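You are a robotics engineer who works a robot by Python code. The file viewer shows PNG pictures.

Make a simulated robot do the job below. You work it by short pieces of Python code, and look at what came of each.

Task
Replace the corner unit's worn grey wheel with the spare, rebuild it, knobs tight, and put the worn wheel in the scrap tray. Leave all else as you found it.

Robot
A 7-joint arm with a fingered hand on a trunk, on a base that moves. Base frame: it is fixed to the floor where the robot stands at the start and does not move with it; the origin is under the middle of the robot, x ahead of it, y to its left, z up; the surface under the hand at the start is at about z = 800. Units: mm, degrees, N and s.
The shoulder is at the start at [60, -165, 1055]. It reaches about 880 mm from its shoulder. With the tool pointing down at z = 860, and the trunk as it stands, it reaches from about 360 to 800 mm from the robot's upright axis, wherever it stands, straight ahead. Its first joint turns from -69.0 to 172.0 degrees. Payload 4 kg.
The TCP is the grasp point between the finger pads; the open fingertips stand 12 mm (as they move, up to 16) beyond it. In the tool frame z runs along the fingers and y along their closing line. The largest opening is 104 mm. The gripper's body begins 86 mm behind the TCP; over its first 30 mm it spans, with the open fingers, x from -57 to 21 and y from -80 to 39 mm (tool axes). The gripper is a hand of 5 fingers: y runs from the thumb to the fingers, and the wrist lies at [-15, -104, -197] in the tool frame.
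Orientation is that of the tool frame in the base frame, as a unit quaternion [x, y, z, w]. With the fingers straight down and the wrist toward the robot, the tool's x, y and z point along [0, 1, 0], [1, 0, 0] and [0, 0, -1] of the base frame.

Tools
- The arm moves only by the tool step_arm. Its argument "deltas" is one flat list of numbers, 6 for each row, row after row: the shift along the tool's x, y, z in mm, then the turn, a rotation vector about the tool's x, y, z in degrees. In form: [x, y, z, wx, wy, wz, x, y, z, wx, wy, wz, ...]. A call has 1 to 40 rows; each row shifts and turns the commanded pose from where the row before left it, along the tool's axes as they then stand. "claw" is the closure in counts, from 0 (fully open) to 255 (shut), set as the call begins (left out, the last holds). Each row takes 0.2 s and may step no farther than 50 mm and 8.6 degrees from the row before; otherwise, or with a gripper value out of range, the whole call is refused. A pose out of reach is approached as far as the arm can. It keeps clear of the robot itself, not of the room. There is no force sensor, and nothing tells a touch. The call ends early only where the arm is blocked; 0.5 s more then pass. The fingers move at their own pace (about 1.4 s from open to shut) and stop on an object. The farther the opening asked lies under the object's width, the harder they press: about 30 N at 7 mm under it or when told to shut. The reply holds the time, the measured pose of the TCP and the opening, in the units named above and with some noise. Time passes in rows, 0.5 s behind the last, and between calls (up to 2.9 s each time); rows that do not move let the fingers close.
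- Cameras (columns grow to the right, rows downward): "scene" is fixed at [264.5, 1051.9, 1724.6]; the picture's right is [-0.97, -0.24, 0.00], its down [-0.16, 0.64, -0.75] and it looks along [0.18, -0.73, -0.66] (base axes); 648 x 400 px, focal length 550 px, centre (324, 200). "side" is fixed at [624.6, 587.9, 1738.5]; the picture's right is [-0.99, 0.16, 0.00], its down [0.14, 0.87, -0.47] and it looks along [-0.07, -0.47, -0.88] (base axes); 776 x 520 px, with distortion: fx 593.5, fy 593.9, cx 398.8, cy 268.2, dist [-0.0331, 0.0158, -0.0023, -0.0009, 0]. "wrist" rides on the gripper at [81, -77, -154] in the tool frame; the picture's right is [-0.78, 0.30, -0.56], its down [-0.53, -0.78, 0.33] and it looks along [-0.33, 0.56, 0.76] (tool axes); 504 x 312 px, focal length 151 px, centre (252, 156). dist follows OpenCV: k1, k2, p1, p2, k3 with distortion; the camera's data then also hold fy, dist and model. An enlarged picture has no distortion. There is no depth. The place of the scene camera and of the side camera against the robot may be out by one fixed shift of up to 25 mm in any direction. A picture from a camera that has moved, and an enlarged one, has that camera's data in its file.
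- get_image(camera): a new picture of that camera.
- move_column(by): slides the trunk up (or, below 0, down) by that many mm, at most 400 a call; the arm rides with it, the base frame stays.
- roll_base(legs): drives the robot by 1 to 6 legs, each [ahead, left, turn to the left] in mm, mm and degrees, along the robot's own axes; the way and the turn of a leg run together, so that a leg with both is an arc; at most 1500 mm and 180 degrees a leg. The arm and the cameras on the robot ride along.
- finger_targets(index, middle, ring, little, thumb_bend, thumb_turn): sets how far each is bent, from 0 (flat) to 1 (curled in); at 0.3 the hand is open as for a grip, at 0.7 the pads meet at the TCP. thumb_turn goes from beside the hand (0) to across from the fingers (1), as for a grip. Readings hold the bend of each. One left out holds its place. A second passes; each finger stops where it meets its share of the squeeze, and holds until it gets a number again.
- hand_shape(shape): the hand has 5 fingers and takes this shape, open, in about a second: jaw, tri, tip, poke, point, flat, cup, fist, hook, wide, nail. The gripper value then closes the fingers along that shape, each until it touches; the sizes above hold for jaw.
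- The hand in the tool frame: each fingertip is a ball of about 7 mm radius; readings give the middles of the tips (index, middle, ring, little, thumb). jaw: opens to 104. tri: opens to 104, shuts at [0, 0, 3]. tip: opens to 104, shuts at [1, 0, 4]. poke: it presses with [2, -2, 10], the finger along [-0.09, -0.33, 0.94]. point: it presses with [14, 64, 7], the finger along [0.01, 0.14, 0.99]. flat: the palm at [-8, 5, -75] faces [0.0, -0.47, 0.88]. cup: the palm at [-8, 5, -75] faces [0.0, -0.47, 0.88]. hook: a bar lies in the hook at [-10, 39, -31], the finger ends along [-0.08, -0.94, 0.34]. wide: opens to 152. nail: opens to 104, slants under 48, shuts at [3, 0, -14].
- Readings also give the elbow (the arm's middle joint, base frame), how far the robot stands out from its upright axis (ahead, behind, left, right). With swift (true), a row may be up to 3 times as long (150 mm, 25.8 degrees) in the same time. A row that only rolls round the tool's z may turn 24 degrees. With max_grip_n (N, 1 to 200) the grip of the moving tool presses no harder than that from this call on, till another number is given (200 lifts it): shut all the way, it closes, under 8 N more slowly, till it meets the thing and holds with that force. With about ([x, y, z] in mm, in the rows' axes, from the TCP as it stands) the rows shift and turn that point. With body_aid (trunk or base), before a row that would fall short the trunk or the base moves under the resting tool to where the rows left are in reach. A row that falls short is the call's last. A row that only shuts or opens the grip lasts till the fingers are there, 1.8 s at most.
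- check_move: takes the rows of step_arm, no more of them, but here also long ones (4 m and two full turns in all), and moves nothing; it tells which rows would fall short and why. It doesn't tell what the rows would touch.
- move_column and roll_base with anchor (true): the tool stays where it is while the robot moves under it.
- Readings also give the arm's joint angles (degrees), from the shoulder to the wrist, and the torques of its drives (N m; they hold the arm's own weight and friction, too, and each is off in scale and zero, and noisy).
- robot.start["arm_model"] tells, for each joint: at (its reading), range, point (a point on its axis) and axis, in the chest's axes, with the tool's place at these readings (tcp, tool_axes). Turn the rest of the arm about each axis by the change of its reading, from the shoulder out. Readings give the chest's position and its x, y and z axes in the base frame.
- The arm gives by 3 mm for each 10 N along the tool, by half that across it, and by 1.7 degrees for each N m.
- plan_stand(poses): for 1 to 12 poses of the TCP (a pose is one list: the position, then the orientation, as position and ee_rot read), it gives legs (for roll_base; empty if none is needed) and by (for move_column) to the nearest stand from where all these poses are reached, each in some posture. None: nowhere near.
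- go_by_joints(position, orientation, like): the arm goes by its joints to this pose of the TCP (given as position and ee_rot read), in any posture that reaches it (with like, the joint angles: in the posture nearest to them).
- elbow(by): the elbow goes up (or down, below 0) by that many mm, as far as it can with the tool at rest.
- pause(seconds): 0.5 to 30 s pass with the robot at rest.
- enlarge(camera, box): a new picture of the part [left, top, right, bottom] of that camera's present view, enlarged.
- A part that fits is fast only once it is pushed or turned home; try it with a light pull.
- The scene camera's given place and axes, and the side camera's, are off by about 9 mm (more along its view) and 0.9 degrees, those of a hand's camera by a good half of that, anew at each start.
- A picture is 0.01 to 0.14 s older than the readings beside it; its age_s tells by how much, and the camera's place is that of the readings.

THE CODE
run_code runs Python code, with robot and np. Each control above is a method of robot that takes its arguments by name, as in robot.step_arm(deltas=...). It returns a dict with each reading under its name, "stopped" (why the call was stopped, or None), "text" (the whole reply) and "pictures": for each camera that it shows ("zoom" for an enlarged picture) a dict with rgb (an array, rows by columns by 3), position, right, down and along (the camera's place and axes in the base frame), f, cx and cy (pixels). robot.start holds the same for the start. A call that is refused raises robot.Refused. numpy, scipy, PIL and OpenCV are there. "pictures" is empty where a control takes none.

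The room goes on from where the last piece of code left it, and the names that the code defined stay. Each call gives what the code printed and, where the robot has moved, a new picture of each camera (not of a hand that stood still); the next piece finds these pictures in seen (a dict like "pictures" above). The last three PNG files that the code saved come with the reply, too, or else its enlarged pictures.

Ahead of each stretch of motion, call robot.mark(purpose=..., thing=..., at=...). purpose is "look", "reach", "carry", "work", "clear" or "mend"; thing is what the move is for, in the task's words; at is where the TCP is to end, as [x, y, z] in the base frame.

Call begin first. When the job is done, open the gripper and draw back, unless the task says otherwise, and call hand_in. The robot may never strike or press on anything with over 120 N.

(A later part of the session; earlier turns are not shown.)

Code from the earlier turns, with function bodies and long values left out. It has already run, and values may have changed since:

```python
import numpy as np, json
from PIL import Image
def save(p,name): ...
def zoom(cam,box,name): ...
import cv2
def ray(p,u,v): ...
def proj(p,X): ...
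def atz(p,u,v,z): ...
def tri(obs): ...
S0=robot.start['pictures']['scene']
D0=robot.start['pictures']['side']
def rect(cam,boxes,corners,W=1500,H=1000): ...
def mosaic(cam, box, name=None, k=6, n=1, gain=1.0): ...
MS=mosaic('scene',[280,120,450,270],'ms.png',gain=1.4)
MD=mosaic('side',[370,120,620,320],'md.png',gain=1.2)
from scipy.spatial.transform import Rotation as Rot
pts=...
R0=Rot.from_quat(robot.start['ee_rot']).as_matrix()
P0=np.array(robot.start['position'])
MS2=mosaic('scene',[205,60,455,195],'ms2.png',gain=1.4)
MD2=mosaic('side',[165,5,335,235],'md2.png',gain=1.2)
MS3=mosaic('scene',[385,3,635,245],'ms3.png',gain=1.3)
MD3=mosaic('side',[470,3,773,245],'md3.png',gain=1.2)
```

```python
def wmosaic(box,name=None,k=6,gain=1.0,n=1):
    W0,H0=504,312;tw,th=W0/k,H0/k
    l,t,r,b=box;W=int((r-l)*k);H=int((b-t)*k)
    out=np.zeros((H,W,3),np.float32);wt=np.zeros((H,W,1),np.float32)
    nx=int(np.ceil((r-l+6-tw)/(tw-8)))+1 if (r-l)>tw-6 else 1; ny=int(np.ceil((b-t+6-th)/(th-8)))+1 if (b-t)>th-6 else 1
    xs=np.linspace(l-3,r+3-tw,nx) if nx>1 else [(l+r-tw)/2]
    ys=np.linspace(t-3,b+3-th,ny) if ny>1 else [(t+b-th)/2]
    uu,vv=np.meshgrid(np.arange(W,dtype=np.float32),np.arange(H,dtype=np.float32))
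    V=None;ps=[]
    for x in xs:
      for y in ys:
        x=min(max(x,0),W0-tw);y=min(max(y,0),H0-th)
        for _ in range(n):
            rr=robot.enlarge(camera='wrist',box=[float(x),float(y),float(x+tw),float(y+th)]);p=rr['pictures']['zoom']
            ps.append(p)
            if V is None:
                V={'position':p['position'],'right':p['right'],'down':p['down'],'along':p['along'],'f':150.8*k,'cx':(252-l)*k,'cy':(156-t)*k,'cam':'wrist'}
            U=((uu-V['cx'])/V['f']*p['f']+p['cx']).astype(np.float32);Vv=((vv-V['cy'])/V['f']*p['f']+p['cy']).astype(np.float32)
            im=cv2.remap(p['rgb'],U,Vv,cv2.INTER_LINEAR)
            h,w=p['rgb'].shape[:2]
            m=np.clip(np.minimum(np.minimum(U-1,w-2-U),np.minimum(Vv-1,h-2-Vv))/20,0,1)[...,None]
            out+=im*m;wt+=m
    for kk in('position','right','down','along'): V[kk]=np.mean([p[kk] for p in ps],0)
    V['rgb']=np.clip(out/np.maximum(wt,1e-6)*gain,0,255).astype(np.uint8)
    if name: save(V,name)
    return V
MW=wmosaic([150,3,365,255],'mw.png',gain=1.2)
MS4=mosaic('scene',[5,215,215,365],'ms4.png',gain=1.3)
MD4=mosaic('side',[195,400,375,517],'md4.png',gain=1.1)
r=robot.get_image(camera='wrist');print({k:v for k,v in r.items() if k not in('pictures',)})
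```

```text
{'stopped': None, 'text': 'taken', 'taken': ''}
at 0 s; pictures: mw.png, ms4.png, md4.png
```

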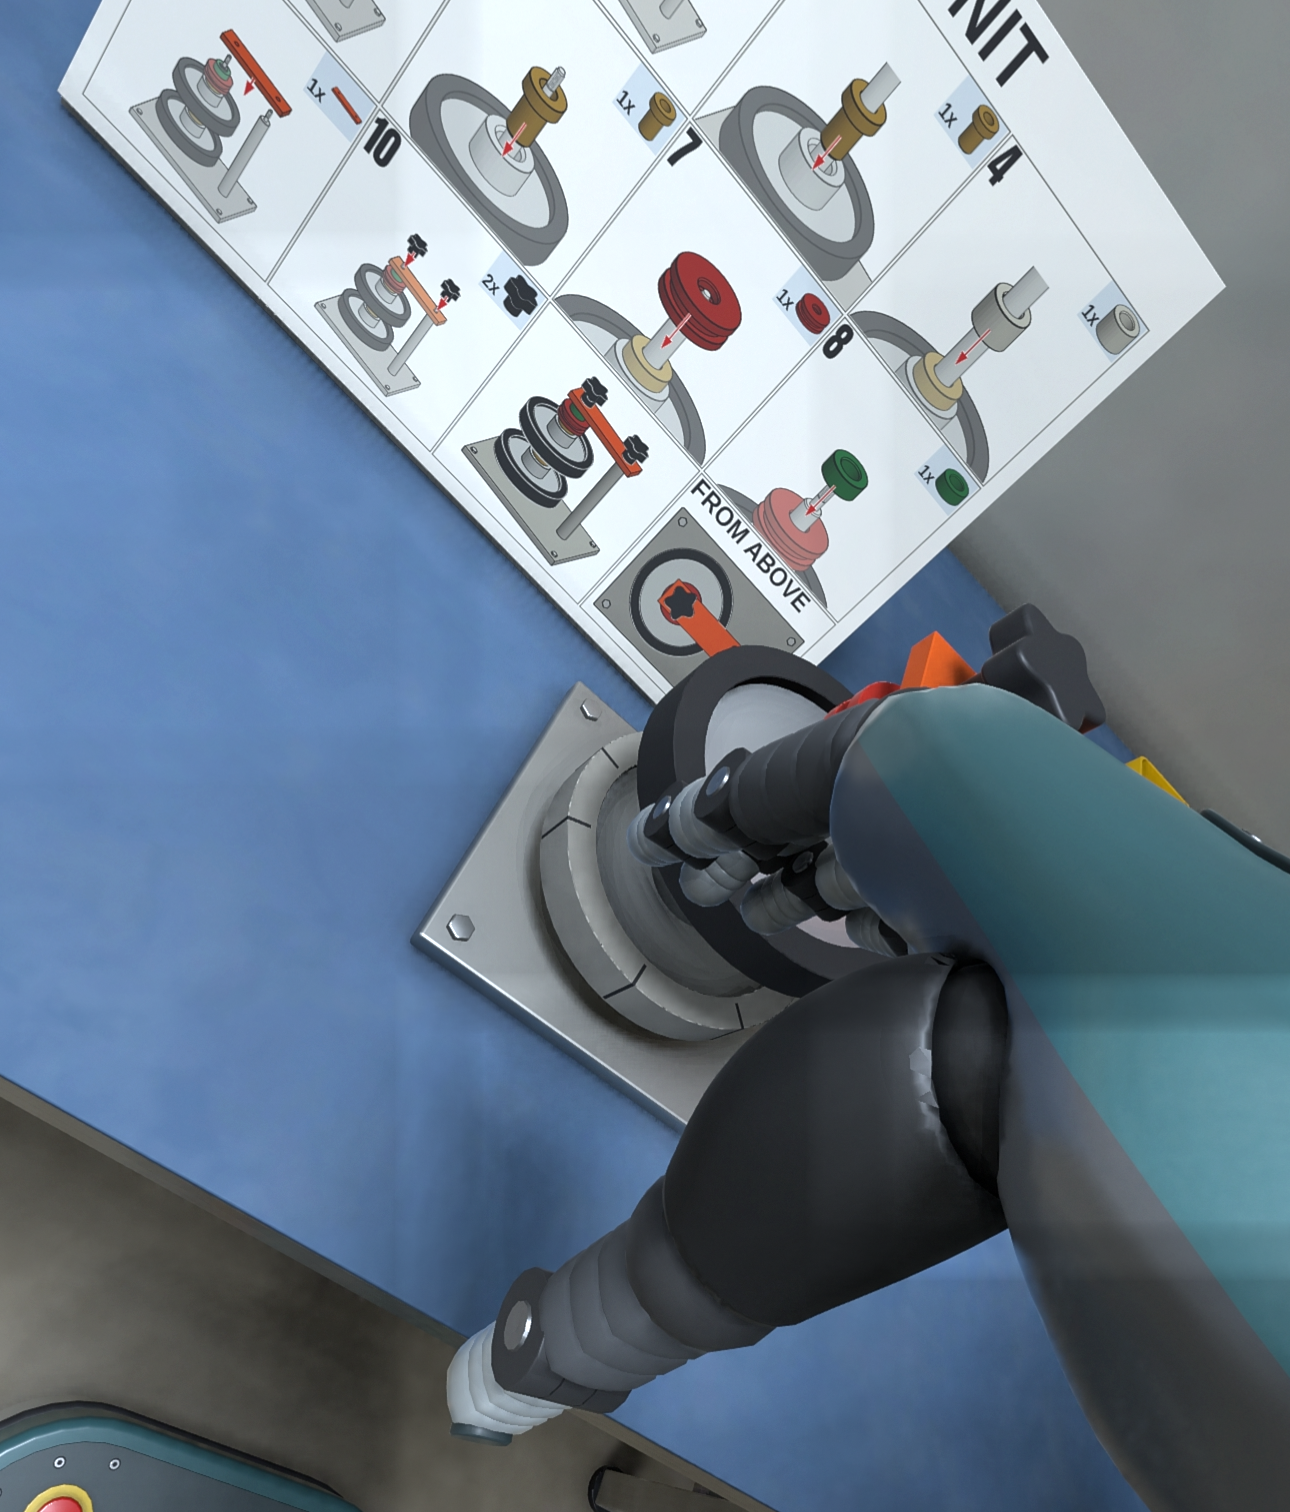

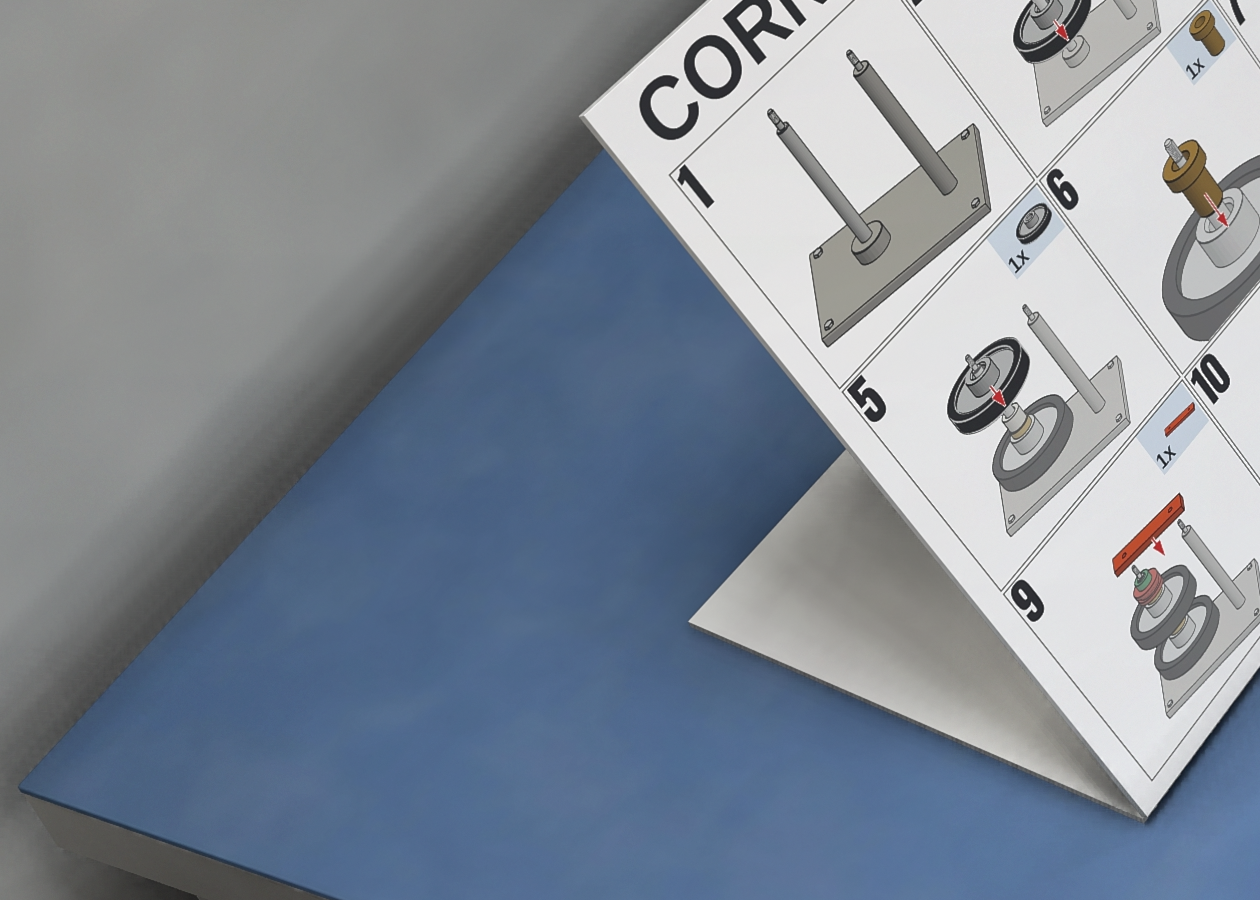

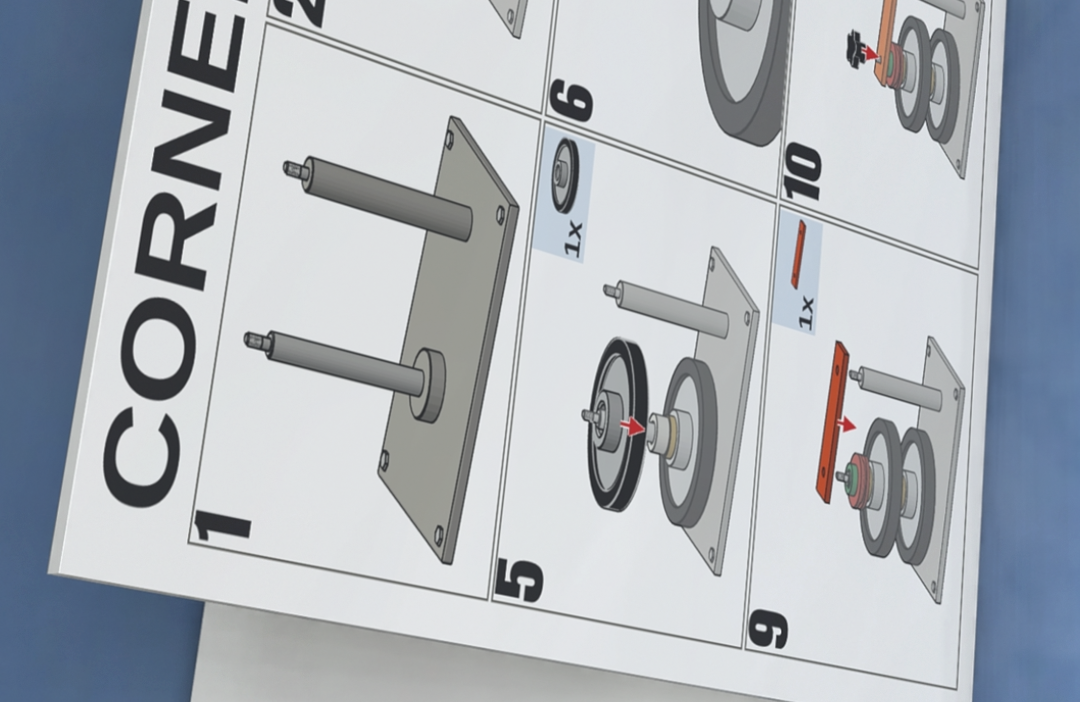

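```python
from scipy.optimize import least_squares
AM=robot.start['arm_model']
def pose_of(r):
    return np.array(r['position'],float),Rot.from_quat(r['ee_rot']).as_matrix()
POSES={0:pose_of(robot.start)}
OBS=[] # (name, pic, u, v, poseid, sigma)
def ob(name,pic,u,v,pid=0,s=1.5): OBS.append((name,pic,u,v,pid,s))
for k,(a,b) in pts.items():
    if k in('w1','w2'): continue
    s=6 if k in('itip','ttip') else 3 if k[0] in 'kp' else 1.5
    nm='T:'+k if k in('s1','s2','s3','s4') else k
    ob(nm,MS,*a,s=s);ob(nm,MD,*b,s=s)
for k,lst in {'tabA':[(MS2,311,93),(MD2,74,148)],'bTR':[(MS2,156,346),(MD2,549,1064),(MW,1225,286)],
 'fTR':[(MS2,187,426),(MD2,630,1160),(MW,1149,331)],'f48':[(MS2,302,613),(MD2,850,1329),(MW,984,485)],
 'fTL':[(MS4,670,175),(MD4,188,543)],'fBL':[(MS4,1152,780),(MD4,957,689),(MW,84,95)],'c12':[(MS4,1038,176),(MD4,543,117)],'c56':[(MS4,1184,372),(MD4,779,201),(MW,378,110)],
 'n1':[(MS3,889,667),(MD3,1299,333)],'n2':[(MS3,882,709),(MD3,1334,419)],'n3':[(MS3,942,752),(MD3,1444,478)],'n4':[(MS3,1033,769),(MD3,1564,472)],'n5':[(MS3,1101,748),(MD3,1619,407)],
 'v1':[(MS3,822,1239),(MD3,1290,1127)],'v2':[(MS3,1092,1283),(MD3,1606,1085)],'v3':[(MS3,794,1303),(MD3,1204,1176)],'v4':[(MS3,1055,1347),(MD3,1507,1137)],
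 'wd':[(MS3,476,755),(MD3,1180,851)],'top1':[(MS3,1158,903),(MD3,1814,670)],'T:w1':[(MS3,295,918),(MD3,853,1083)],'T:w2':[(MS3,356,994),(MD3,942,1160)],
 'tabB':[(MD3,86,65)],'tabC':[(MS4,20,788)],'boltBL':[(MD,94,495)],'boltBR':[(MD,544,466)],
 'boltFL':[(MW,589,709)],'boltFR':[(MW,460,927)],'barFL':[(MW,935,632)],'iPIP':[(MW,718,781)],'iDIP':[(MW,660,811)],'tIP':[(MW,517,1326)]}.items():
    for l in lst: ob(k,*l)
ob('itip',MW,655,838,s=10);ob('ttip',MW,487,1395,s=12)
CAMS={'scene':0,'side':1,'wrist':2}
CAL=np.zeros((3,6))
def corr(p,cal=None):
    cal=CAL if cal is None else cal
    c=cal[CAMS[p['cam']]]
    Rc=np.stack([p['right'],p['down'],p['along']],1)
    U,_,Vt=np.linalg.svd(Rc);Rc=U@Vt
    Rn=Rc@Rot.from_rotvec(np.radians(c[3:])).as_matrix()
    q=dict(p);q['position']=p['position']+Rc@c[:3];q['right'],q['down'],q['along']=Rn.T
    return q
PT={}
chestR=np.array(robot.start['chest axes']).T;chestP=np.array(robot.start['chest position'])
def constraints(X):
    r=[]
    P,R=POSES[0]
    ft=robot.start['fingertips']
    r+=list((X['itip']-(P+R@ft[0]))/1.5);r+=list((X['ttip']-(P+R@ft[4]))/1.5)
    z=lambda k:X[k][2]
    r+=[(z('boltFL')-z('boltFR'))/.1,(z('boltFL')-z('boltBL'))/.1,(z('boltFL')-z('boltBR'))/.1,(z('fTL')-z('fTR'))/.3,(z('tabA')-z('tabB'))/.1,(z('tabA')-z('tabC'))/.1,
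        (z('tabA')-z('plFLb'))/.7,(z('tabA')-z('plFRb'))/.7,(z('barFL')-z('barFR'))/.3,(z('k1')-z('k2'))/1.5]
    r+=list((X['boltFL']-X['boltFR']-X['boltBL']+X['boltBR'])[:2]/.1)
    e1=X['boltFL']-X['boltFR'];e2=X['boltFL']-X['boltBL'];r.append(e1@e2/np.linalg.norm(e1)/.1)
    e1=X['tabA']-X['tabB'];e2=X['tabA']-X['tabC'];r.append(e1@e2/np.linalg.norm(e2)/.3)
    c=lambda k:chestR.T@(X[k]-chestP)
    r+=list((c('v1')-c('v2'))[1:]/.3)+list((c('v3')-c('v4'))[1:]/.3)
    for k in('n2','n3','n4','n5'): r.append((c(k)[2]-c('n1')[2])/.3)
    d=c('wd')-AM['point'][5];a=np.array(AM['axis'][5]);r+=list((d-a*(d@a))/3)
    return r
def BA(verbose=True):
    global CAL,PT
    names=sorted({o[0] for o in OBS})
    x0=[]
    for n in names:
        if n in PT: x0.append(PT[n]);continue
        os_=[o for o in OBS if o[0]==n];pid=os_[0][4]
        os_=[o for o in os_ if o[4]==pid or not n.startswith('T:')]
        X=tri([(corr(o[1]),o[2],o[3]) for o in os_])[0] if len(os_)>1 else atz(corr(os_[0][1]),os_[0][2],os_[0][3],780)
        if n.startswith('T:'): X=POSES[pid][1].T@(X-POSES[pid][0])
        x0.append(X)
    pids=sorted(POSES)
    x0=np.concatenate([CAL.ravel(),np.zeros(3),np.zeros(6*len(pids)),np.ravel(x0)])
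    n0=21+6*len(pids)
    def f(x,split=False):
        cal=x[:18].reshape(3,6);sh=x[18:21];dp=dict(zip(pids,x[21:n0].reshape(-1,6)));X=dict(zip(names,x[n0:].reshape(-1,3)))
        PP={i:(POSES[i][0]+dp[i][:3],Rot.from_rotvec(np.radians(dp[i][3:])).as_matrix()@POSES[i][1]) for i in pids}
        cache={};r=[]
        for n,p,u,v,pid,s in OBS:
            if id(p) not in cache:
                q=corr(p,cal)
                if p['cam']=='wrist':
                    dR=PP[pid][1]@POSES[pid][1].T
                    q['position']=PP[pid][0]+dR@(q['position']-POSES[pid][0])
                    for kk in('right','down','along'): q[kk]=dR@q[kk]
                cache[id(p)]=q
            Y=X[n]
            if n.startswith('T:'): Y=PP[pid][0]+PP[pid][1]@Y
            q=cache[id(p)];Y=Y-q['position'];zz=Y@q['along']
            r+=[((Y@q['right'])/zz*q['f']+q['cx']-u)/s,((Y@q['down'])/zz*q['f']+q['cy']-v)/s]
        r2=constraints(X)
        r3=[]
        for i,p in((0,S0),(1,D0)):
            Rc=np.stack([p['right'],p['down'],p['along']],1)
            r3+=list((cal[i,:3]-Rc.T@sh)/np.array([6,6,12]))+list(cal[i,3:]/.7)
        r3+=list(sh/14)+list(cal[2,:3]/4)+list(cal[2,3:]/.4)
        for i in pids: r3+=list(dp[i][:3]/.5)+list(dp[i][3:]/.15)
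        if split: return np.array(r).reshape(-1,2),np.array(r2),np.array(r3),dp
        return np.concatenate([r,r2,r3])
    sol=least_squares(f,x0,loss='soft_l1',f_scale=2,x_scale='jac',max_nfev=25)
    x=sol.x;CAL=x[:18].reshape(3,6);PT=dict(zip(names,x[n0:].reshape(-1,3)))
    r,r2,r3,dp=f(x,True)
    if verbose:
        print('CAL',CAL,'shift',x[18:21],'rms',r.std())
        for o,e in zip(OBS,r):
            if np.abs(e).max()>2: print('  res',o[0],o[1]['cam'],o[4],e*o[5])
        print('cons',r2);print({k:v.round(2) for k,v in dp.items()})
import time;t=time.time();BA();print(time.time()-t)
for k,v in PT.items(): print(k,v)
```

```text
CAL [[-1.77 -0.49 -6.48  0.04 -0.08  0.16]
 [ 0.68  0.13  1.22 -0.01  0.02 -0.13]
 [-0.76  6.75  3.05 -0.85 -0.18  0.14]] shift [0.31 1.24 1.33] rms 8.175121399196525
  res boltFL scene 0 [-17.     8.58]
  res boltFL side 0 [18.28 44.36]
  res boltFR scene 0 [-12.45  -3.66]
  res boltFR side 0 [21.03 33.1 ]
  res barFL scene 0 [-23.1  -20.34]
  res barFL side 0 [-0.73  3.71]
  res barFR scene 0 [-6.7  -4.02]
  res barFR side 0 [ 3.41 -2.04]
  res barFLb scene 0 [-0.96  6.28]
  res barFLb side 0 [ 0.3  -3.29]
  res barFRb scene 0 [-0.17  5.46]
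  res k1 scene 0 [ 1.24 10.56]
  res T:s3 scene 0 [0.78 3.24]
  res T:s4 scene 0 [-0.19  4.12]
  res iPIP scene 0 [-34.34 -44.72]
  res iDIP scene 0 [-29.54 -38.91]
  res iDIP side 0 [2.29 6.69]
  res mPIP scene 0 [3.08 2.58]
  res mDIP scene 0 [3.6  2.19]
  res tIP scene 0 [-11.03 -14.24]
  res tIP side 0 [0.7  3.83]
  res itip scene 0 [ -2.81 -48.5 ]
  res itip side 0 [60.5  -1.16]
  res ttip scene 0 [ -2.24 -32.63]
  res ttip side 0 [44.76  4.7 ]
  res plFLb scene 0 [ -9.6  -15.88]
  res plFRb scene 0 [ -3.84 -12.35]
  res tabA scene 0 [-39.2  -10.24]
  res tabA side 0 [1.1  4.29]
  res bTR scene 0 [-33.9  -41.59]
  res bTR side 0 [6.24 0.99]
  res bTR wrist 0 [  0.97 -25.38]
  res fTR scene 0 [-30.16 -30.67]
  res fTR wrist 0 [-12.49   4.66]
  res f48 scene 0 [-23.71 -40.4 ]
  res f48 side 0 [19.84  0.56]
  res f48 wrist 0 [ -0.54 -12.67]
  res fTL scene 0 [ 1.02 -3.77]
  res fBL scene 0 [  0.76 -25.6 ]
  res fBL side 0 [35.01 38.55]
  res fBL wrist 0 [ 7.05 -0.63]
  res c12 scene 0 [-0.12  4.12]
  res c56 scene 0 [ -0.25 -28.57]
  res c56 side 0 [37.27 17.09]
  res c56 wrist 0 [ 8.3  -0.25]
  res wd scene 0 [3.95 0.56]
  res tabB side 0 [-0.28 -4.46]
  res tabC scene 0 [ 6.68 13.37]
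  res boltBR side 0 [-2.   -6.33]
  res boltFL wrist 0 [-17.56  13.03]
  res boltFR wrist 0 [-8.82  7.1 ]
  res barFL wrist 0 [-29.05  40.39]
  res ttip wrist 0 [ -0.49 -33.87]
cons [  1.44   0.01  -2.36   0.03  -4.06 -12.64 -11.17  -0.07   0.26 -65.44   0.14  -0.47   2.76  12.48  54.66   0.48  -0.02   0.46  -0.18  -0.36  -0.17   0.36
  -0.42   0.51   0.21   0.32   0.34  -0.19   7.16  -2.7   -6.67]
{0: array([ 0.04,  0.08,  0.11, -0.1 ,  0.4 , -0.2 ])}
12.633863687515259
T:s1 [-29.83  -2.29 -70.1 ]
T:s2 [-55.23  -2.47 -69.36]
T:s3 [-55.83 -29.07 -87.8 ]
T:s4 [-31.54 -30.01 -86.76]
T:w1 [ -24.77  -40.12 -103.62]
T:w2 [-12.71 -63.14 -85.45]
bTR [ 740.98   68.41 1066.52]
barFL [506.66 109.7  964.67]
barFLb [502.12  93.46 931.82]
barFR [461.85 101.47 948.27]
barFRb [460.19  95.9  930.28]
boltBL [547.33 -65.13 782.09]
boltBR [400.7  -57.32 782.06]
boltFL [559.57 166.28 782.08]
boltFR [412.95 174.06 783.2 ]
c12 [744.93 364.76 926.08]
c56 [688.75 387.36 882.84]
f48 [682.93  84.1  962.44]
fBL [664.76 496.67 806.29]
fTL [ 805.64  459.9  1009.77]
fTR [ 730.33   71.47 1029.4 ]
iDIP [367.93 188.3  977.39]
iPIP [ 360.47  190.38 1004.11]
itip [364.05 187.71 974.27]
k1 [478.81  61.79 963.71]
k2 [469.58 -54.76 962.98]
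mDIP [370.32 148.97 943.27]
mPIP [368.55 150.58 974.58]
n1 [  68.08  -60.88 1077.2 ]
n2 [  71.28  -30.08 1077.26]
n3 [  51.77   -6.12 1077.34]
n4 [  21.08   -3.21 1077.4 ]
n5 [  -2.81  -22.9  1077.29]
plFL [574.36 149.44 753.69]
plFLb [574.41 160.68 765.17]
plFR [399.55 161.82 751.17]
plFRb [400.32 171.1  758.37]
tIP [251.94 171.99 962.63]
tabA [ 961.31 -636.37  767.11]
tabB [ 231.66 -585.47  767.09]
tabC [1046.45  581.36  767.15]
top1 [ -13.9    67.43 1075.72]
ttip [244.54 174.51 960.03]
v1 [ 59.72  83.94 923.17]
v2 [-33.74  83.99 923.24]
v3 [ 59.2   68.29 876.9 ]
v4 [-34.49  68.41 876.93]
wd [ 217.41  157.82 1156.72]
at 0 s; pictures: none, as the robot has not moved
```

```python
def BA(verbose=True,robust=False):
    global CAL,PT,DP
    names=sorted({o[0] for o in OBS})
    x0=[]
    for n in names:
        if n in PT: x0.append(PT[n]);continue
        os_=[o for o in OBS if o[0]==n];pid=os_[0][4]
        os_=[o for o in os_ if o[4]==pid or not n.startswith('T:')]
        X=tri([(corr(o[1]),o[2],o[3]) for o in os_])[0] if len(os_)>1 else atz(corr(os_[0][1]),os_[0][2],os_[0][3],800)
        if n.startswith('T:'): X=POSES[pid][1].T@(X-POSES[pid][0])
        x0.append(X)
    pids=sorted(POSES)
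    x0=np.concatenate([CAL.ravel(),np.zeros(3),np.zeros(6*len(pids)),np.ravel(x0)])
    n0=21+6*len(pids)
    ni=np.array([names.index(o[0]) for o in OBS]);isT=np.array([o[0].startswith('T:') for o in OBS]);pi=np.array([pids.index(o[4]) for o in OBS])
    ci=np.array([CAMS[o[1]['cam']] for o in OBS]);isW=ci==2
    def orth(p):
        U,_,Vt=np.linalg.svd(np.stack([p['right'],p['down'],p['along']],1));return U@Vt
    Rc=np.array([orth(o[1]) for o in OBS]);Pc=np.array([o[1]['position'] for o in OBS]);F=np.array([o[1]['f'] for o in OBS]);C=np.array([[o[1]['cx'],o[1]['cy']] for o in OBS])
    UV=np.array([[o[2],o[3]] for o in OBS],float);SG=np.array([o[5] for o in OBS],float)
    PP0=np.array([POSES[i][0] for i in pids]);PR0=np.array([POSES[i][1] for i in pids])
    mv=lambda A,v:np.einsum('nij,nj->ni',A,v)
    mtv=lambda A,v:np.einsum('nji,nj->ni',A,v)
    def f(x,split=False):
        cal=x[:18].reshape(3,6);sh=x[18:21];dp=x[21:n0].reshape(-1,6);XX=x[n0:].reshape(-1,3)
        dR=Rot.from_rotvec(np.radians(dp[:,3:])).as_matrix();cR=Rot.from_rotvec(np.radians(cal[:,3:])).as_matrix()
        Y=XX[ni];Y=np.where(isT[:,None],PP0[pi]+dp[pi,:3]+mv(dR[pi]@PR0[pi],Y),Y)
        Y=np.where(isW[:,None],PP0[pi]+mtv(dR[pi],Y-PP0[pi]-dp[pi,:3]),Y)
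        Y=mtv(cR[ci],mtv(Rc,Y-Pc)-cal[ci,:3])
        r=(Y[:,:2]/Y[:,2:]*F[:,None]+C-UV)/SG[:,None]
        r2=constraints(dict(zip(names,XX)))
        r3=[]
        for i,p in((0,S0),(1,D0)):
            R_=np.stack([p['right'],p['down'],p['along']],1)
            r3+=list((cal[i,:3]-R_.T@sh)/np.array([6,6,12]))+list(cal[i,3:]/.7)
        r3+=list(sh/14)+list(cal[2,:3]/4)+list(cal[2,3:]/.4)+list((dp/np.array([.5,.5,.5,.15,.15,.15])).ravel())
        if split: return r,np.array(r2),np.array(r3),dp
        return np.concatenate([r.ravel(),r2,r3])
    sol=least_squares(f,x0,method='lm',max_nfev=20000)
    if robust: sol=least_squares(f,sol.x,loss='soft_l1',f_scale=2,x_scale='jac',max_nfev=30)
    x=sol.x;CAL=x[:18].reshape(3,6);PT=dict(zip(names,x[n0:].reshape(-1,3)))
    r,r2,r3,dp=f(x,True);DP=dict(zip(pids,dp))
    if verbose:
        print('CAL',CAL,'shift',x[18:21],'rms',r.std())
        for o,e in zip(OBS,r):
            if np.abs(e).max()>2: print('  res',o[0],o[1]['cam'],o[4],e*o[5])
        print('cons',r2);print(dp)
t=time.time();BA();print(time.time()-t)
for k,v in PT.items(): print(k,v)
```

```text
CAL [[ 13.87 -13.64 -10.4    0.31  -0.87  -0.51]
 [ 10.49  -2.84 -18.04  -0.11   0.25  -0.1 ]
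 [  0.18   4.82   7.18  -0.29   0.03   0.26]] shift [-10.61   0.97  14.39] rms 0.4203588512925561
cons [ 0.4   0.2   0.28 -0.29  0.5  -0.06 -0.02 -0.01  0.   -0.1  -0.01 -0.    0.12 -0.06  0.12  0.17 -0.03  0.01  0.05 -0.03 -0.05  0.03 -0.31  0.21  0.09 -0.02
  0.07 -0.01 -0.13 -0.45  0.64]
[[ 0.   -0.08 -0.11  0.01  0.01 -0.04]]
0.8535099029541016
T:s1 [  -0.64   -0.11 -117.99]
T:s2 [ -24.32    0.03 -118.08]
T:s3 [ -25.13  -25.4  -135.67]
T:s4 [  -2.43  -26.58 -134.05]
T:w1 [   4.    -36.24 -149.97]
T:w2 [  15.5   -58.5  -132.69]
bTR [ 733.14   65.76 1068.7 ]
barFL [495.85 125.32 993.34]
barFLb [495.67 126.54 986.03]
barFR [456.12 128.52 993.31]
barFRb [455.6  128.94 984.76]
boltBL [535.41 -42.83 817.98]
boltBR [391.94 -32.03 817.98]
boltFL [551.44 169.93 817.98]
boltFR [407.97 180.73 817.98]
c12 [729.29 381.62 968.84]
c56 [686.09 389.11 891.43]
f48 [676.67  85.16 967.73]
fBL [660.93 495.88 816.38]
fTL [ 790.43  471.76 1041.96]
fTR [ 719.53   76.82 1041.99]
iDIP [356.32 196.57 995.42]
iPIP [ 347.99  198.64 1019.94]
itip [362.5  188.   978.23]
k1 [ 473.85   99.03 1020.49]
k2 [ 465.55  -10.54 1020.23]
mDIP [369.4  179.03 996.44]
mPIP [ 367.66  180.23 1025.95]
n1 [  84.73  -16.77 1129.59]
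n2 [  87.54   12.27 1129.62]
n3 [  68.81   34.82 1129.63]
n4 [  39.67   37.56 1129.72]
n5 [  17.23   19.02 1129.73]
plFL [564.07 180.09 814.85]
plFLb [564.44 181.28 805.28]
plFR [397.03 192.39 814.4 ]
plFRb [396.27 194.08 805.41]
tIP [ 250.63  193.17 1003.34]
tabA [ 939.23 -600.41  805.36]
tabB [ 226.47 -546.25  805.37]
tabC [1029.6   588.83  805.37]
top1 [   4.87  103.02 1126.55]
ttip [244.07 181.34 978.9 ]
v1 [ 75.45 120.02 983.02]
v2 [-13.2  120.03 983.18]
v3 [ 75.49 105.92 940.14]
v4 [-13.27 106.01 940.25]
wd [ 222.91  185.88 1199.32]
at 0 s; pictures: none, as the robot has not moved
```

```python
def circ(c,r,z,n=90):
    a=np.linspace(0,2*np.pi,n);return np.stack([c[0]+r*np.cos(a),c[1]+r*np.sin(a),np.full(n,z)],1)
def overlay(p,curves,name,crop=None,scale=1,dots=True):
    q=corr(p);im=p['rgb'].copy()
    if scale!=1: im=cv2.resize(im,None,fx=scale,fy=scale,interpolation=cv2.INTER_CUBIC)
    for c in curves:
        uv=(proj(q,c)+0.0)*scale
        for u in uv: cv2.circle(im,(int(round(u[0])),int(round(u[1]))),1,(0,255,0),-1)
    if crop is not None:
        l,t,r,b=[int(v*scale) for v in crop];im=im[t:b,l:r]
    if name: Image.fromarray(im).save(name)
    return im
def fitc(obs,c0,r0,z0,fixc=False,fixz=False):
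    # obs: list of (pic,[(u,v),..]) on a horizontal circle
    def f(x):
        c=np.array(c0,float) if fixc else x[:2];z=z0 if fixz else x[3];r=[]
        for p,uvs in obs:
            q=corr(p)
            for u,v in uvs: r.append(np.linalg.norm(atz(q,u,v,z)[:2]-c)-x[2])
        return np.concatenate([r,1e-3*(x-[c0[0],c0[1],r0,z0])])
    s=least_squares(f,[c0[0],c0[1],r0,z0]);return s.x,np.abs(s.fun[:-4]).max().round(2)
A=[473.9,99]
print('tyre top outer',fitc([(MS,[(160,455),(522,455),(340,568),(250,345)]),(MD,[(133,690),(644,690),(390,907),(300,480)])],A,60,930))
print('tyre bottom',fitc([(MS,[(340,611)]),(MD,[(390,945)])],A,62,910,fixc=True))
print('tyre top inner',fitc([(MS,[(196,452),(486,455),(340,543),(260,372)]),(MD,[(184,685),(592,690),(390,861),(310,521)])],A,50,930))
print('worn top outer',fitc([(MS,[(164,590),(514,590),(343,703),(239,682),(499,636)]),(MD,[(337,1022),(177,925),(484,1003)])],A,60,860))
print('worn bottom outer',fitc([(MS,[(343,743),(239,722),(497,675)]),(MD,[(334,1053),(176,962),(479,1037)])],A,60,840))
print('pulley top',fitc([(MS,[(268,367),(416,367),(342,403)]),(MD,[(291,600),(503,600),(397,682)])],A,25,970))
print('pulley bottom',fitc([(MS,[(342,440)]),(MD,[(395,719)])],A,25,960,fixc=True))
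print('hub bottom',fitc([(MS,[(280,458),(402,458),(340,498)]),(MD,[(302,695),(472,695),(388,767)])],A,20,925))
print('spare tyre',fitc([(MS2,[(335,513),(473,592),(420,527),(420,659)]),(MD2,[(417,1122),(655,931),(858,1095),(500,984),(780,965)])],[700,-90],62,830))
print('spare hub',fitc([(MS2,[(320,539),(371,566),(330,597)]),(MD2,[(632,1013),(704,1072),(640,1133),(560,1062)])],[700,-90],20,850))
print('spare bore chamfer',fitc([(MS2,[(321,552),(352,568),(321,587)]),(MD2,[(630,1035),(677,1072),(628,1111),(582,1075)])],[700,-90],12,850))
for k,(a,b) in {'trayA':((383,150),(298,271)),'trayB':((716,206),(845,243)),'trayC':((577,416),(847,692)),'trayD':((212,346),(254,724))}.items(): print(k,tri([(corr(MS2),*a),(corr(MD2),*b)]))
```

```text
tyre top outer (array([474.3 , 103.94,  69.91, 927.11]), np.float64(0.82))
tyre bottom (array([473.9 ,  99.  ,  74.33, 904.49]), np.float64(0.0))
tyre top inner (array([474.17, 102.76,  55.79, 924.99]), np.float64(0.34))
worn top outer (array([473.91, 104.11,  69.57, 856.47]), np.float64(0.49))
worn bottom outer (array([474.05, 103.61,  69.86, 834.65]), np.float64(0.38))
pulley top (array([474.4 , 102.35,  28.15, 969.35]), np.float64(0.61))
pulley bottom (array([473.9 ,  99.  ,  32.13, 952.22]), np.float64(0.0))
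hub bottom (array([474.09, 103.36,  23.43, 919.65]), np.float64(0.13))
spare tyre (array([746.4 , -97.52,  68.83, 831.02]), np.float64(1.16))
spare hub (array([ 258.83,  686.27,  370.13, 1748.51]), np.float64(0.19))
spare bore chamfer (array([  35.36, -351.08,  752.26,  830.67]), np.float64(14.27))
trayA (array([ 842.34, -461.92,  855.03]), [0.3, 0.3])
trayB (array([ 648.63, -441.03,  859.9 ]), [0.2, 0.2])
trayC (array([ 665.14, -237.5 ,  854.44]), [1.0, 1.0])
trayD (array([ 858.94, -251.26,  855.7 ]), [0.1, 0.1])
at 0 s; pictures: none, as the robot has not moved
```

```python
def topview(p,c,z,half=35,ppm=8):
    q=corr(p);n=int(2*half*ppm)
    g=(np.arange(n)-n/2+.5)/ppm
    # picture up = +x, left = +y
    X=np.stack([c[0]-g[:,None]+0*g[None],c[1]-g[None]+0*g[:,None],np.full((n,n),z)],-1)
    uv=proj(q,X.reshape(-1,3)).reshape(n,n,2).astype(np.float32)
    return cv2.remap(p['rgb'],uv[...,0],uv[...,1],cv2.INTER_CUBIC)
def grid(im,half,ppm,rs=(),gain=1.0):
    im=np.clip(im*gain,0,255).astype(np.uint8).copy();n=im.shape[0]
    for r in rs:
        for a in np.linspace(0,2*np.pi,120): cv2.circle(im,(int(round(n/2-.5+r*ppm*np.cos(a))),int(round(n/2-.5+r*ppm*np.sin(a)))),1,(0,255,0),-1)
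    cv2.drawMarker(im,(n//2,n//2),(0,255,0),cv2.MARKER_CROSS,14,1);return im
A=np.array([474.1,103.3]);ud=(PT['boltBL']-PT['boltFL'])[:2];ud/=np.linalg.norm(ud);print(ud,np.degrees(np.arctan2(ud[1],ud[0])))
B=A+110*ud;print(B)
ims=[[grid(topview(p,c,1020.4,32,7),32,7,(15,24),1.6) for p in(MS,MD)] for c in(A,B)]
Image.fromarray(np.vstack([np.hstack(r) for r in ims])).save('k.png')
ims=[[grid(topview(p,(746,-97),z,75,4),75,4,rs,1.3) for p in(MS2,MD2)] for z,rs in((827.4,(56,70)),(842,(12.5,23)))]
Image.fromarray(np.vstack([np.hstack(r) for r in ims])).save('sp.png')
```

```text
[-0.08 -1.  ] -94.30685768541318
[465.84  -6.39]
at 0 s; pictures: k.png, sp.png
```

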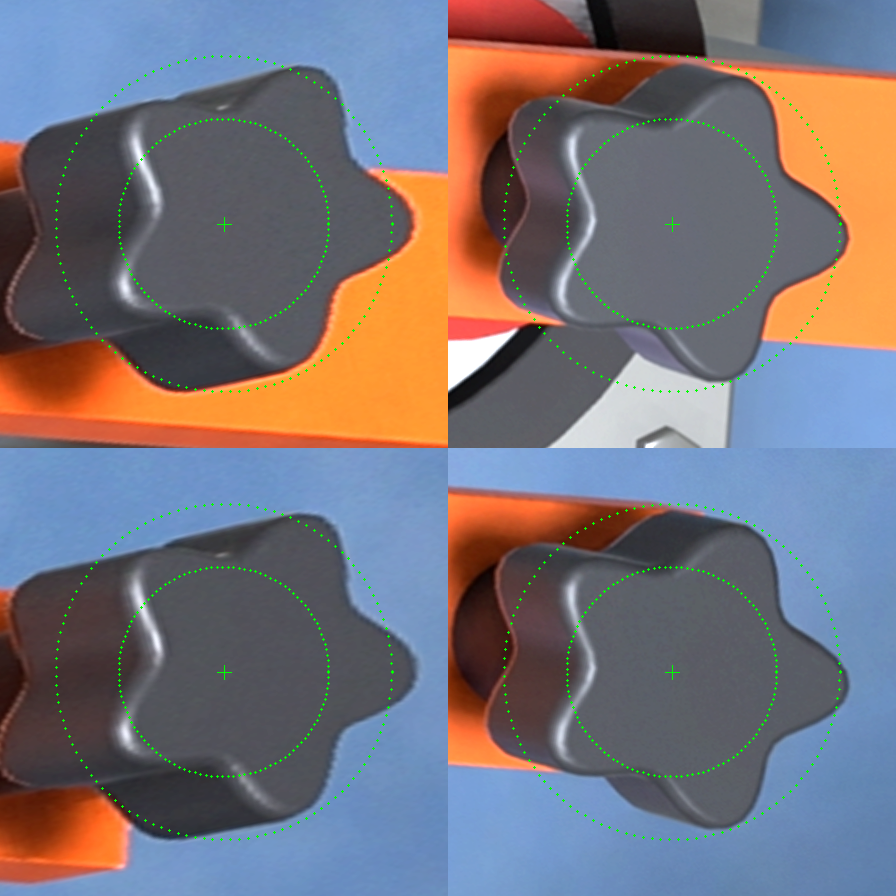

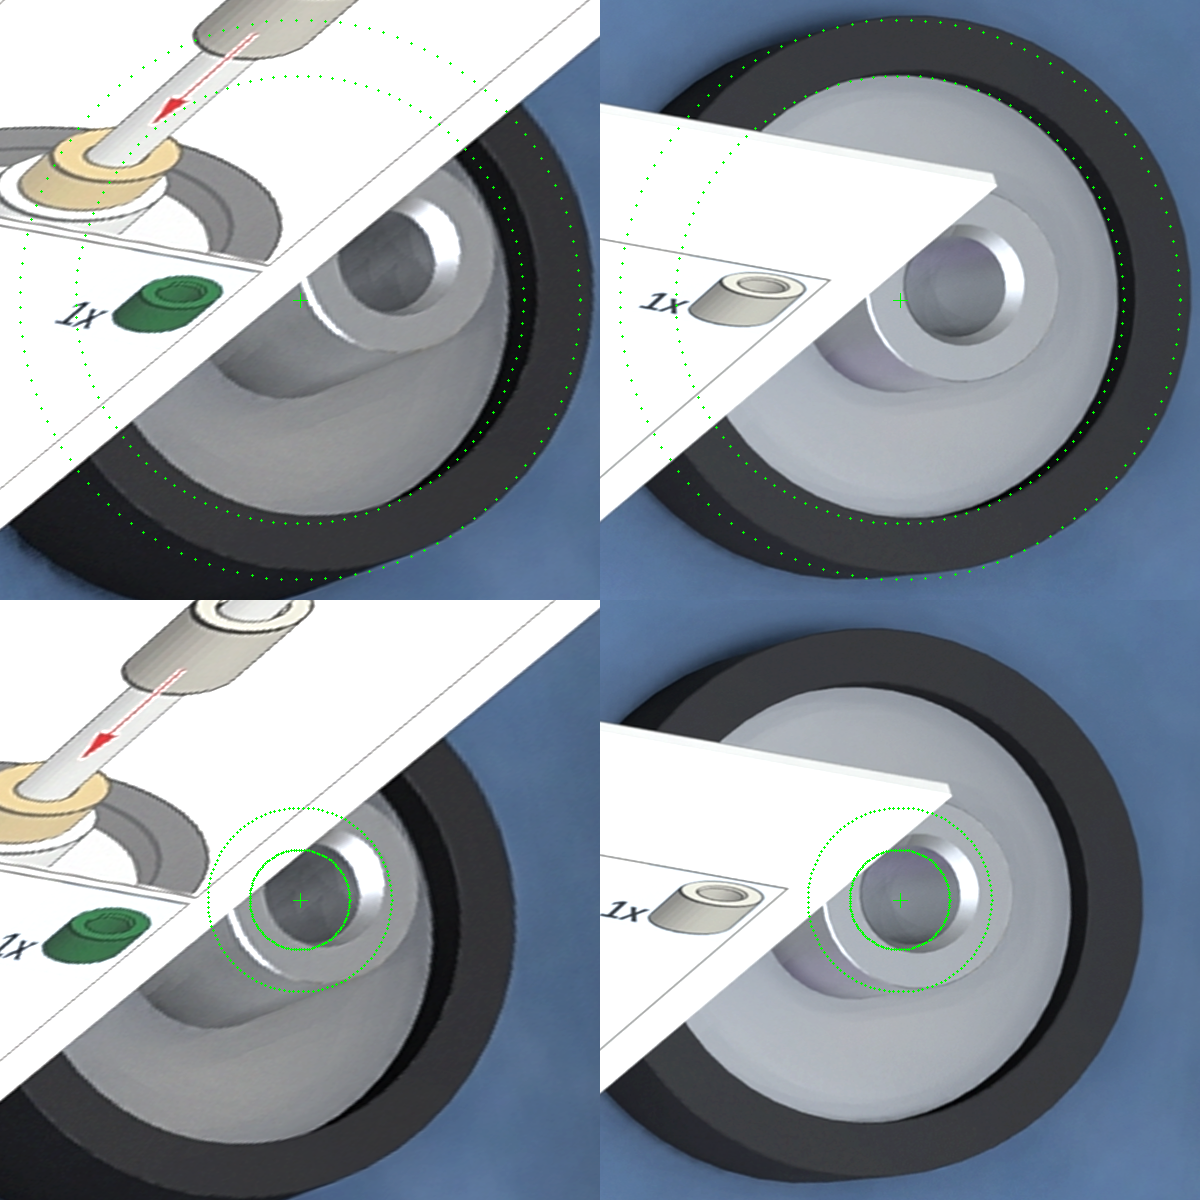

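```python
MB=mosaic('scene',[100,115,300,352],None,n=2)
def board(p,u0,u1,v0,v1,ppm=6):
    o=PT['fTL'];eu=PT['fTR']-o;ev=PT['fBL']-o;Lu=np.linalg.norm(eu);Lv=np.linalg.norm(ev)
    uu,vv=np.meshgrid(np.linspace(u0,u1,int((u1-u0)*Lu*ppm)),np.linspace(v0,v1,int((v1-v0)*Lv*ppm)))
    X=o+uu[...,None]*eu+vv[...,None]*ev
    uv=proj(corr(p),X.reshape(-1,3)).reshape(*uu.shape,2).astype(np.float32)
    return cv2.remap(p['rgb'],uv[...,0],uv[...,1],cv2.INTER_CUBIC)
Image.fromarray(np.clip(board(MB,0.25,1,0,0.67,5.5)*1.4,0,255).astype(np.uint8)).save('b1.png')
Image.fromarray(np.clip(board(MB,0,0.25,0,0.335,10)*1.4,0,255).astype(np.uint8)).save('b2.png')
```

```text
at 0 s; pictures: b1.png, b2.png
```

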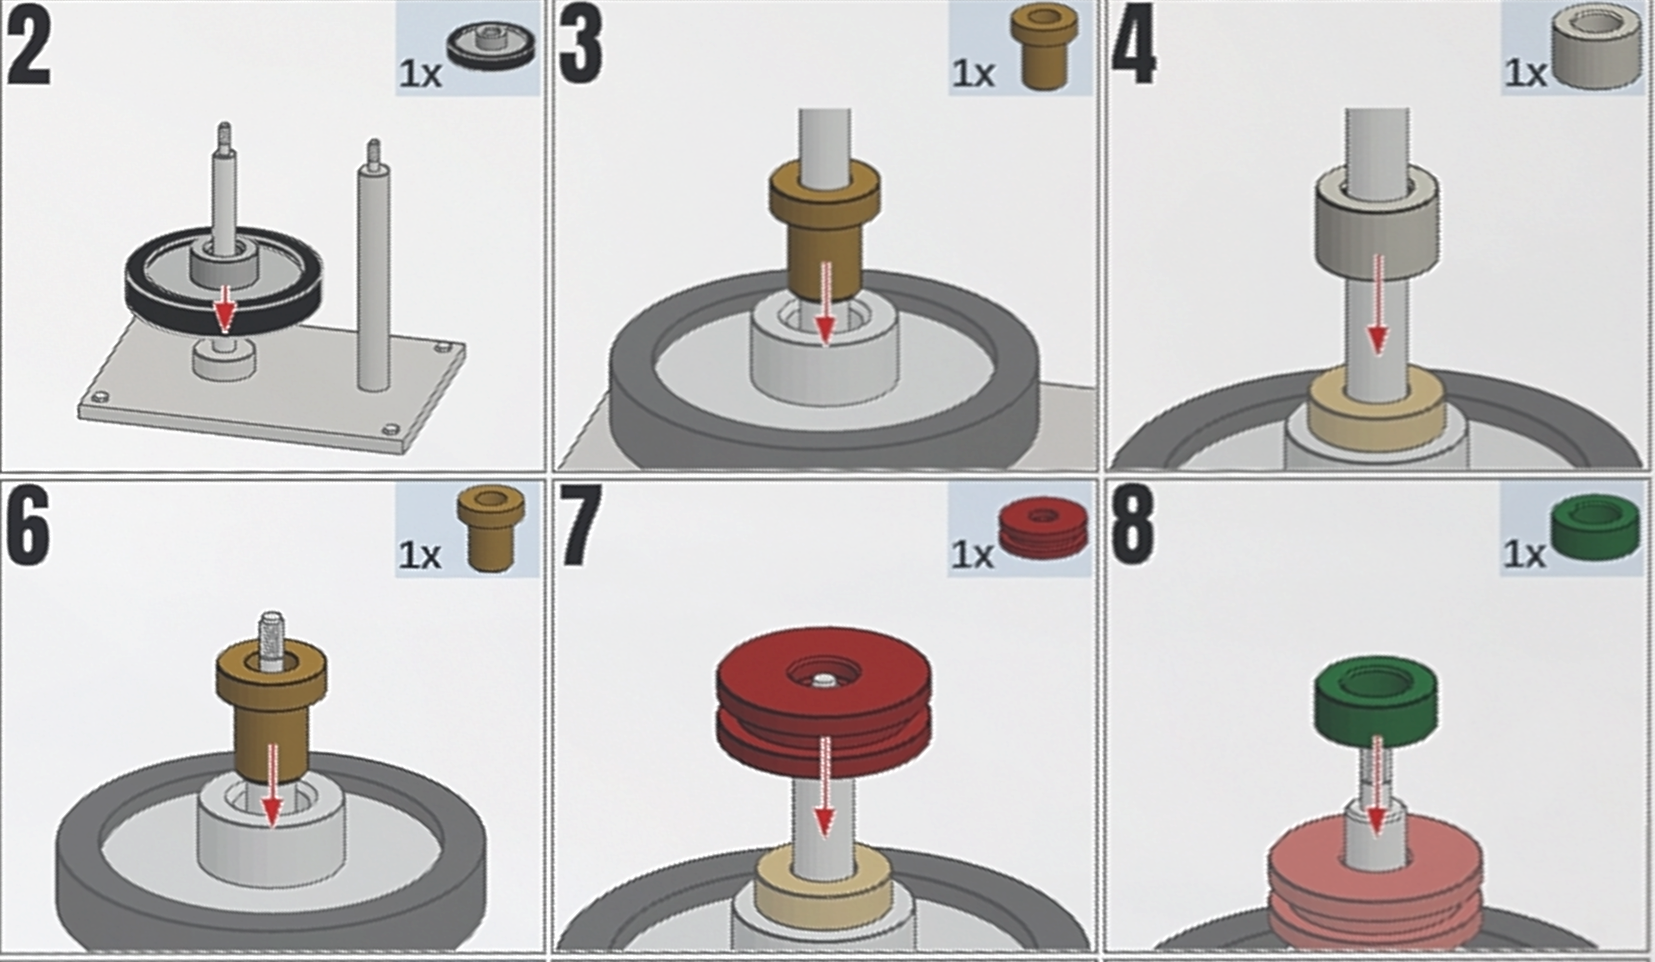

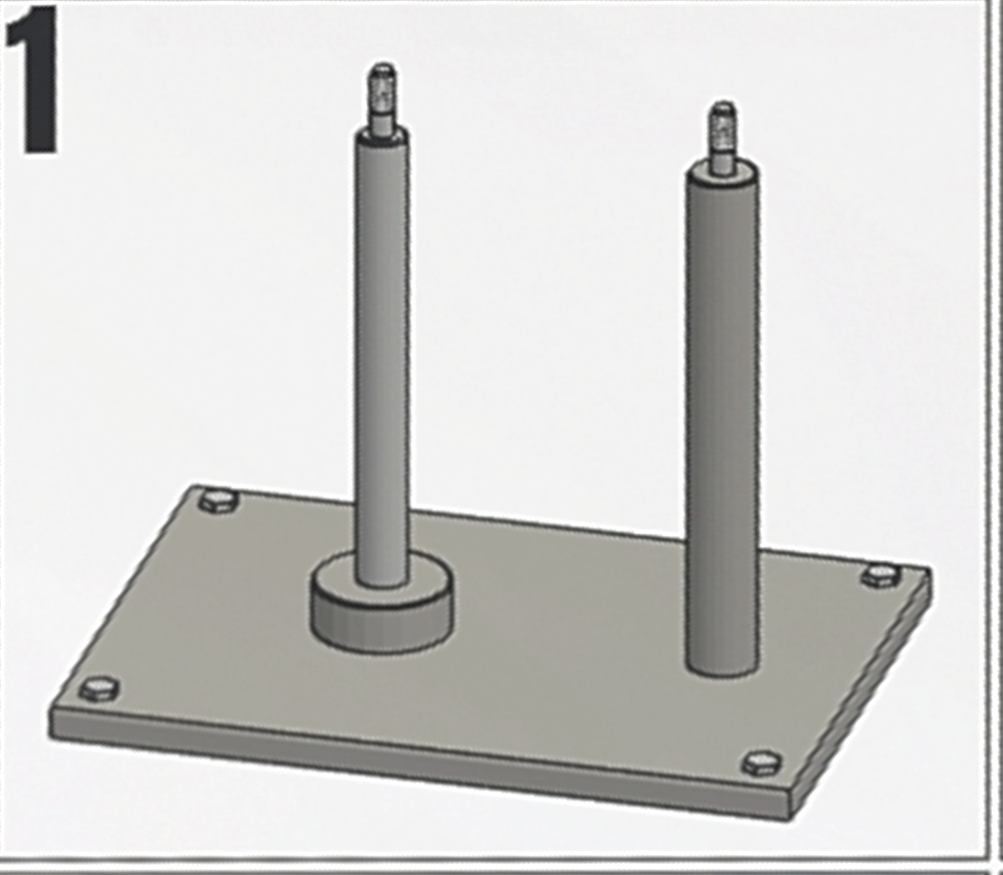

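```python
AP=np.array(AM['point']);AX=np.array(AM['axis']);AX/=np.linalg.norm(AX,axis=1)[:,None];Q0=np.array(AM['at']);QR=np.array(AM['range'])
def rodr(a,t):
    K=np.array([[0,-a[2],a[1]],[a[2],0,-a[0]],[-a[1],a[0],0]]);return np.eye(3)+np.sin(t)*K+(1-np.cos(t))*K@K
def FK(q,dz=0,full=False):
    R=np.eye(3);p=np.zeros(3);ptsj=[];axs=[]
    for i in range(7):
        ptsj.append(R@AP[i]+p);axs.append(R@AX[i])
        Ri=rodr(AX[i],np.radians(q[i]-Q0[i]));pi=AP[i]-Ri@AP[i]
        p=R@pi+p;R=R@Ri
    off=chestP+[0,0,dz]
    P=chestR@(R@AM['tcp']+p)+off;Rt=chestR@R@np.array(AM['tool_axes']).T
    if full: return P,Rt,np.array(ptsj)@chestR.T+off,np.array(axs)@chestR.T
    return P,Rt
def IK(P,R,q0,dz=0,it=80,mid=0.05):
    q=np.array(q0,float);qm=QR.mean(1);hw=(QR[:,1]-QR[:,0])/2
    for k in range(it):
        p,r,pj,ax=FK(q,dz,True)
        e=np.concatenate([(P-p),300*Rot.from_matrix(R@r.T).as_rotvec()])
        J=np.vstack([np.cross(ax,p-pj).T,300*ax.T])*np.pi/180
        Ji=J.T@np.linalg.inv(J@J.T+0.05*np.eye(6))
        g=-((q-qm)/hw)**7*20*(k<it-15)
        dq=Ji@e+(np.eye(7)-Ji@J)@g
        dq*=min(1,15/np.abs(dq).max());q=np.clip(q+dq,QR[:,0],QR[:,1])
    p,r=FK(q,dz)
    return q,np.linalg.norm(P-p)+5*np.degrees(Rot.from_matrix(R@r.T).magnitude())
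RD=np.array([[0,1,0],[1,0,0],[0,0,-1.]]).T
def Rz(a): return Rot.from_euler('z',a,degrees=True).as_matrix()
def ORI(yaw,tilt=0,pitch=0):
    # yaw: heading of tool y; tilt: index side up
    return Rz(yaw)@RD@Rot.from_euler('y',tilt,degrees=True).as_matrix()@Rot.from_euler('x',pitch,degrees=True).as_matrix()
print(ORI(0,30).T@[0,0,1])
for dz in(0,150,300):
  for c in (A,B):
    print('dz',dz,c)
    P=np.array([*c,1015]);qs,e=IK(P,ORI(60),Q0,dz,200)
    for sg in(1,-1):
        q=qs
        for y in range(60,60+sg*260,sg*20):
            q,e=IK(P,ORI(y),q,dz,40)
            if e>2: print('  limit before',y,q.round());break
            if y%60==0: print('  ',y,q.round(),FK(q,dz,True)[2][3].round())
```

```text
[ 0.5   0.   -0.87]
dz 0 [474.1 103.3]
   60 [ 102.   26.  -77.  103.  -88.   70. -159.] [ 366. -296. 1126.]
  limit before 80 [  86.   19.  -57.   96.  -88.   85. -172.]
   60 [ 102.   26.  -77.  103.  -88.   70. -159.] [ 366. -296. 1126.]
   0 [125.  14. -99. 106. -94.  82. -88.] [ 334. -229. 1246.]
   -60 [ 135.   -7. -114.   83.  -66.  100.  -46.] [ 302. -107. 1287.]
  limit before -120 [ 130.  -18. -129.   55.  -34.  115.   -8.]
dz 0 [465.84  -6.39]
   60 [  93.   41.  -65.  112.  -85.   78. -167.] [ 326. -377. 1077.]
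  limit before 80 [  76.   29.  -41.  104.  -87.   97. -172.]
   60 [  93.   41.  -65.  112.  -85.   78. -167.] [ 326. -377. 1077.]
   0 [124.  34. -98. 119. -96.  83. -94.] [ 304. -337. 1219.]
   -60 [ 138.   11. -116.  102.  -71.   97.  -45.] [ 291. -212. 1300.]
   -120 [ 134.    1. -126.   78.  -41.  112.   -6.] [ 314. -156. 1281.]
   -180 [ 122.   13. -115.   71.  -26.  110.   53.] [ 350. -224. 1223.]
dz 150 [474.1 103.3]
   60 [ 103.   27. -103.  110.  -99.   45. -151.] [ 365. -302. 1269.]
  limit before 80 [  85.   27.  -82.  103.  -90.   59. -172.]
   60 [ 103.   27. -103.  110.  -99.   45. -151.] [ 365. -302. 1269.]
   0 [ 108.   12. -106.  112. -115.   79.  -75.] [ 381. -218. 1305.]
   -60 [ 116.   -7. -115.   90.  -82.   95.  -31.] [ 364. -103. 1343.]
   -120 [ 109.  -13. -119.   63.  -53.  108.    6.] [ 371.  -71. 1304.]
   -180 [ 101.   -1. -109.   60.  -40.  100.   58.] [ 394. -139. 1263.]
dz 150 [465.84  -6.39]
   60 [  98.   47.  -98.  119.  -95.   49. -165.] [ 304. -400. 1237.]
  limit before 80 [  73.   43.  -67.  111.  -88.   69. -172.]
   60 [  98.   47.  -98.  119.  -95.   49. -165.] [ 304. -400. 1237.]
   0 [ 105.   33. -104.  126. -121.   81.  -82.] [ 346. -335. 1276.]
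   -60 [ 119.   10. -119.  109.  -87.   93.  -30.] [ 360. -205. 1360.]
   -120 [ 115.    4. -122.   85.  -56.  102.    6.] [ 373. -173. 1337.]
   -180 [ 104.   16. -111.   78.  -42.   98.   55.] [ 383. -242. 1280.]
dz 300 [474.1 103.3]
   60 [  90.   23. -115.  104. -122.   33. -140.] [ 380. -280. 1347.]
  limit before 80 [  88.   23. -112.   98.  -91.   31. -172.]
   60 [  90.   23. -115.  104. -122.   33. -140.] [ 380. -280. 1347.]
   0 [  89.   10. -115.  107. -136.   77.  -68.] [ 398. -204. 1342.]
   -60 [  92.   -8. -117.   84. -102.   96.  -26.] [ 394. -100. 1357.]
   -120 [  87.  -14. -116.   56.  -73.  104.    8.] [ 385.  -68. 1330.]
   -180 [  82.   -3. -105.   53.  -57.   95.   54.] [ 394. -128. 1303.]
dz 300 [465.84  -6.39]
   60 [  95.   39. -123.  113. -118.   27. -151.] [ 333. -368. 1368.]
  limit before 80 [  77.   43.  -98.  105.  -90.   41. -172.]
   60 [  95.   39. -123.  113. -118.   27. -151.] [ 333. -368. 1368.]
   0 [  84.   31. -111.  120. -145.   78.  -77.] [ 358. -325. 1315.]
   -60 [  95.    9. -121.  103. -107.   93.  -23.] [ 398. -199. 1376.]
   -120 [  93.    4. -119.   79.  -74.   98.   11.] [ 400. -173. 1360.]
   -180 [  85.   15. -108.   72.  -58.   92.   53.] [ 391. -235. 1319.]
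at 0 s; pictures: none, as the robot has not moved
```

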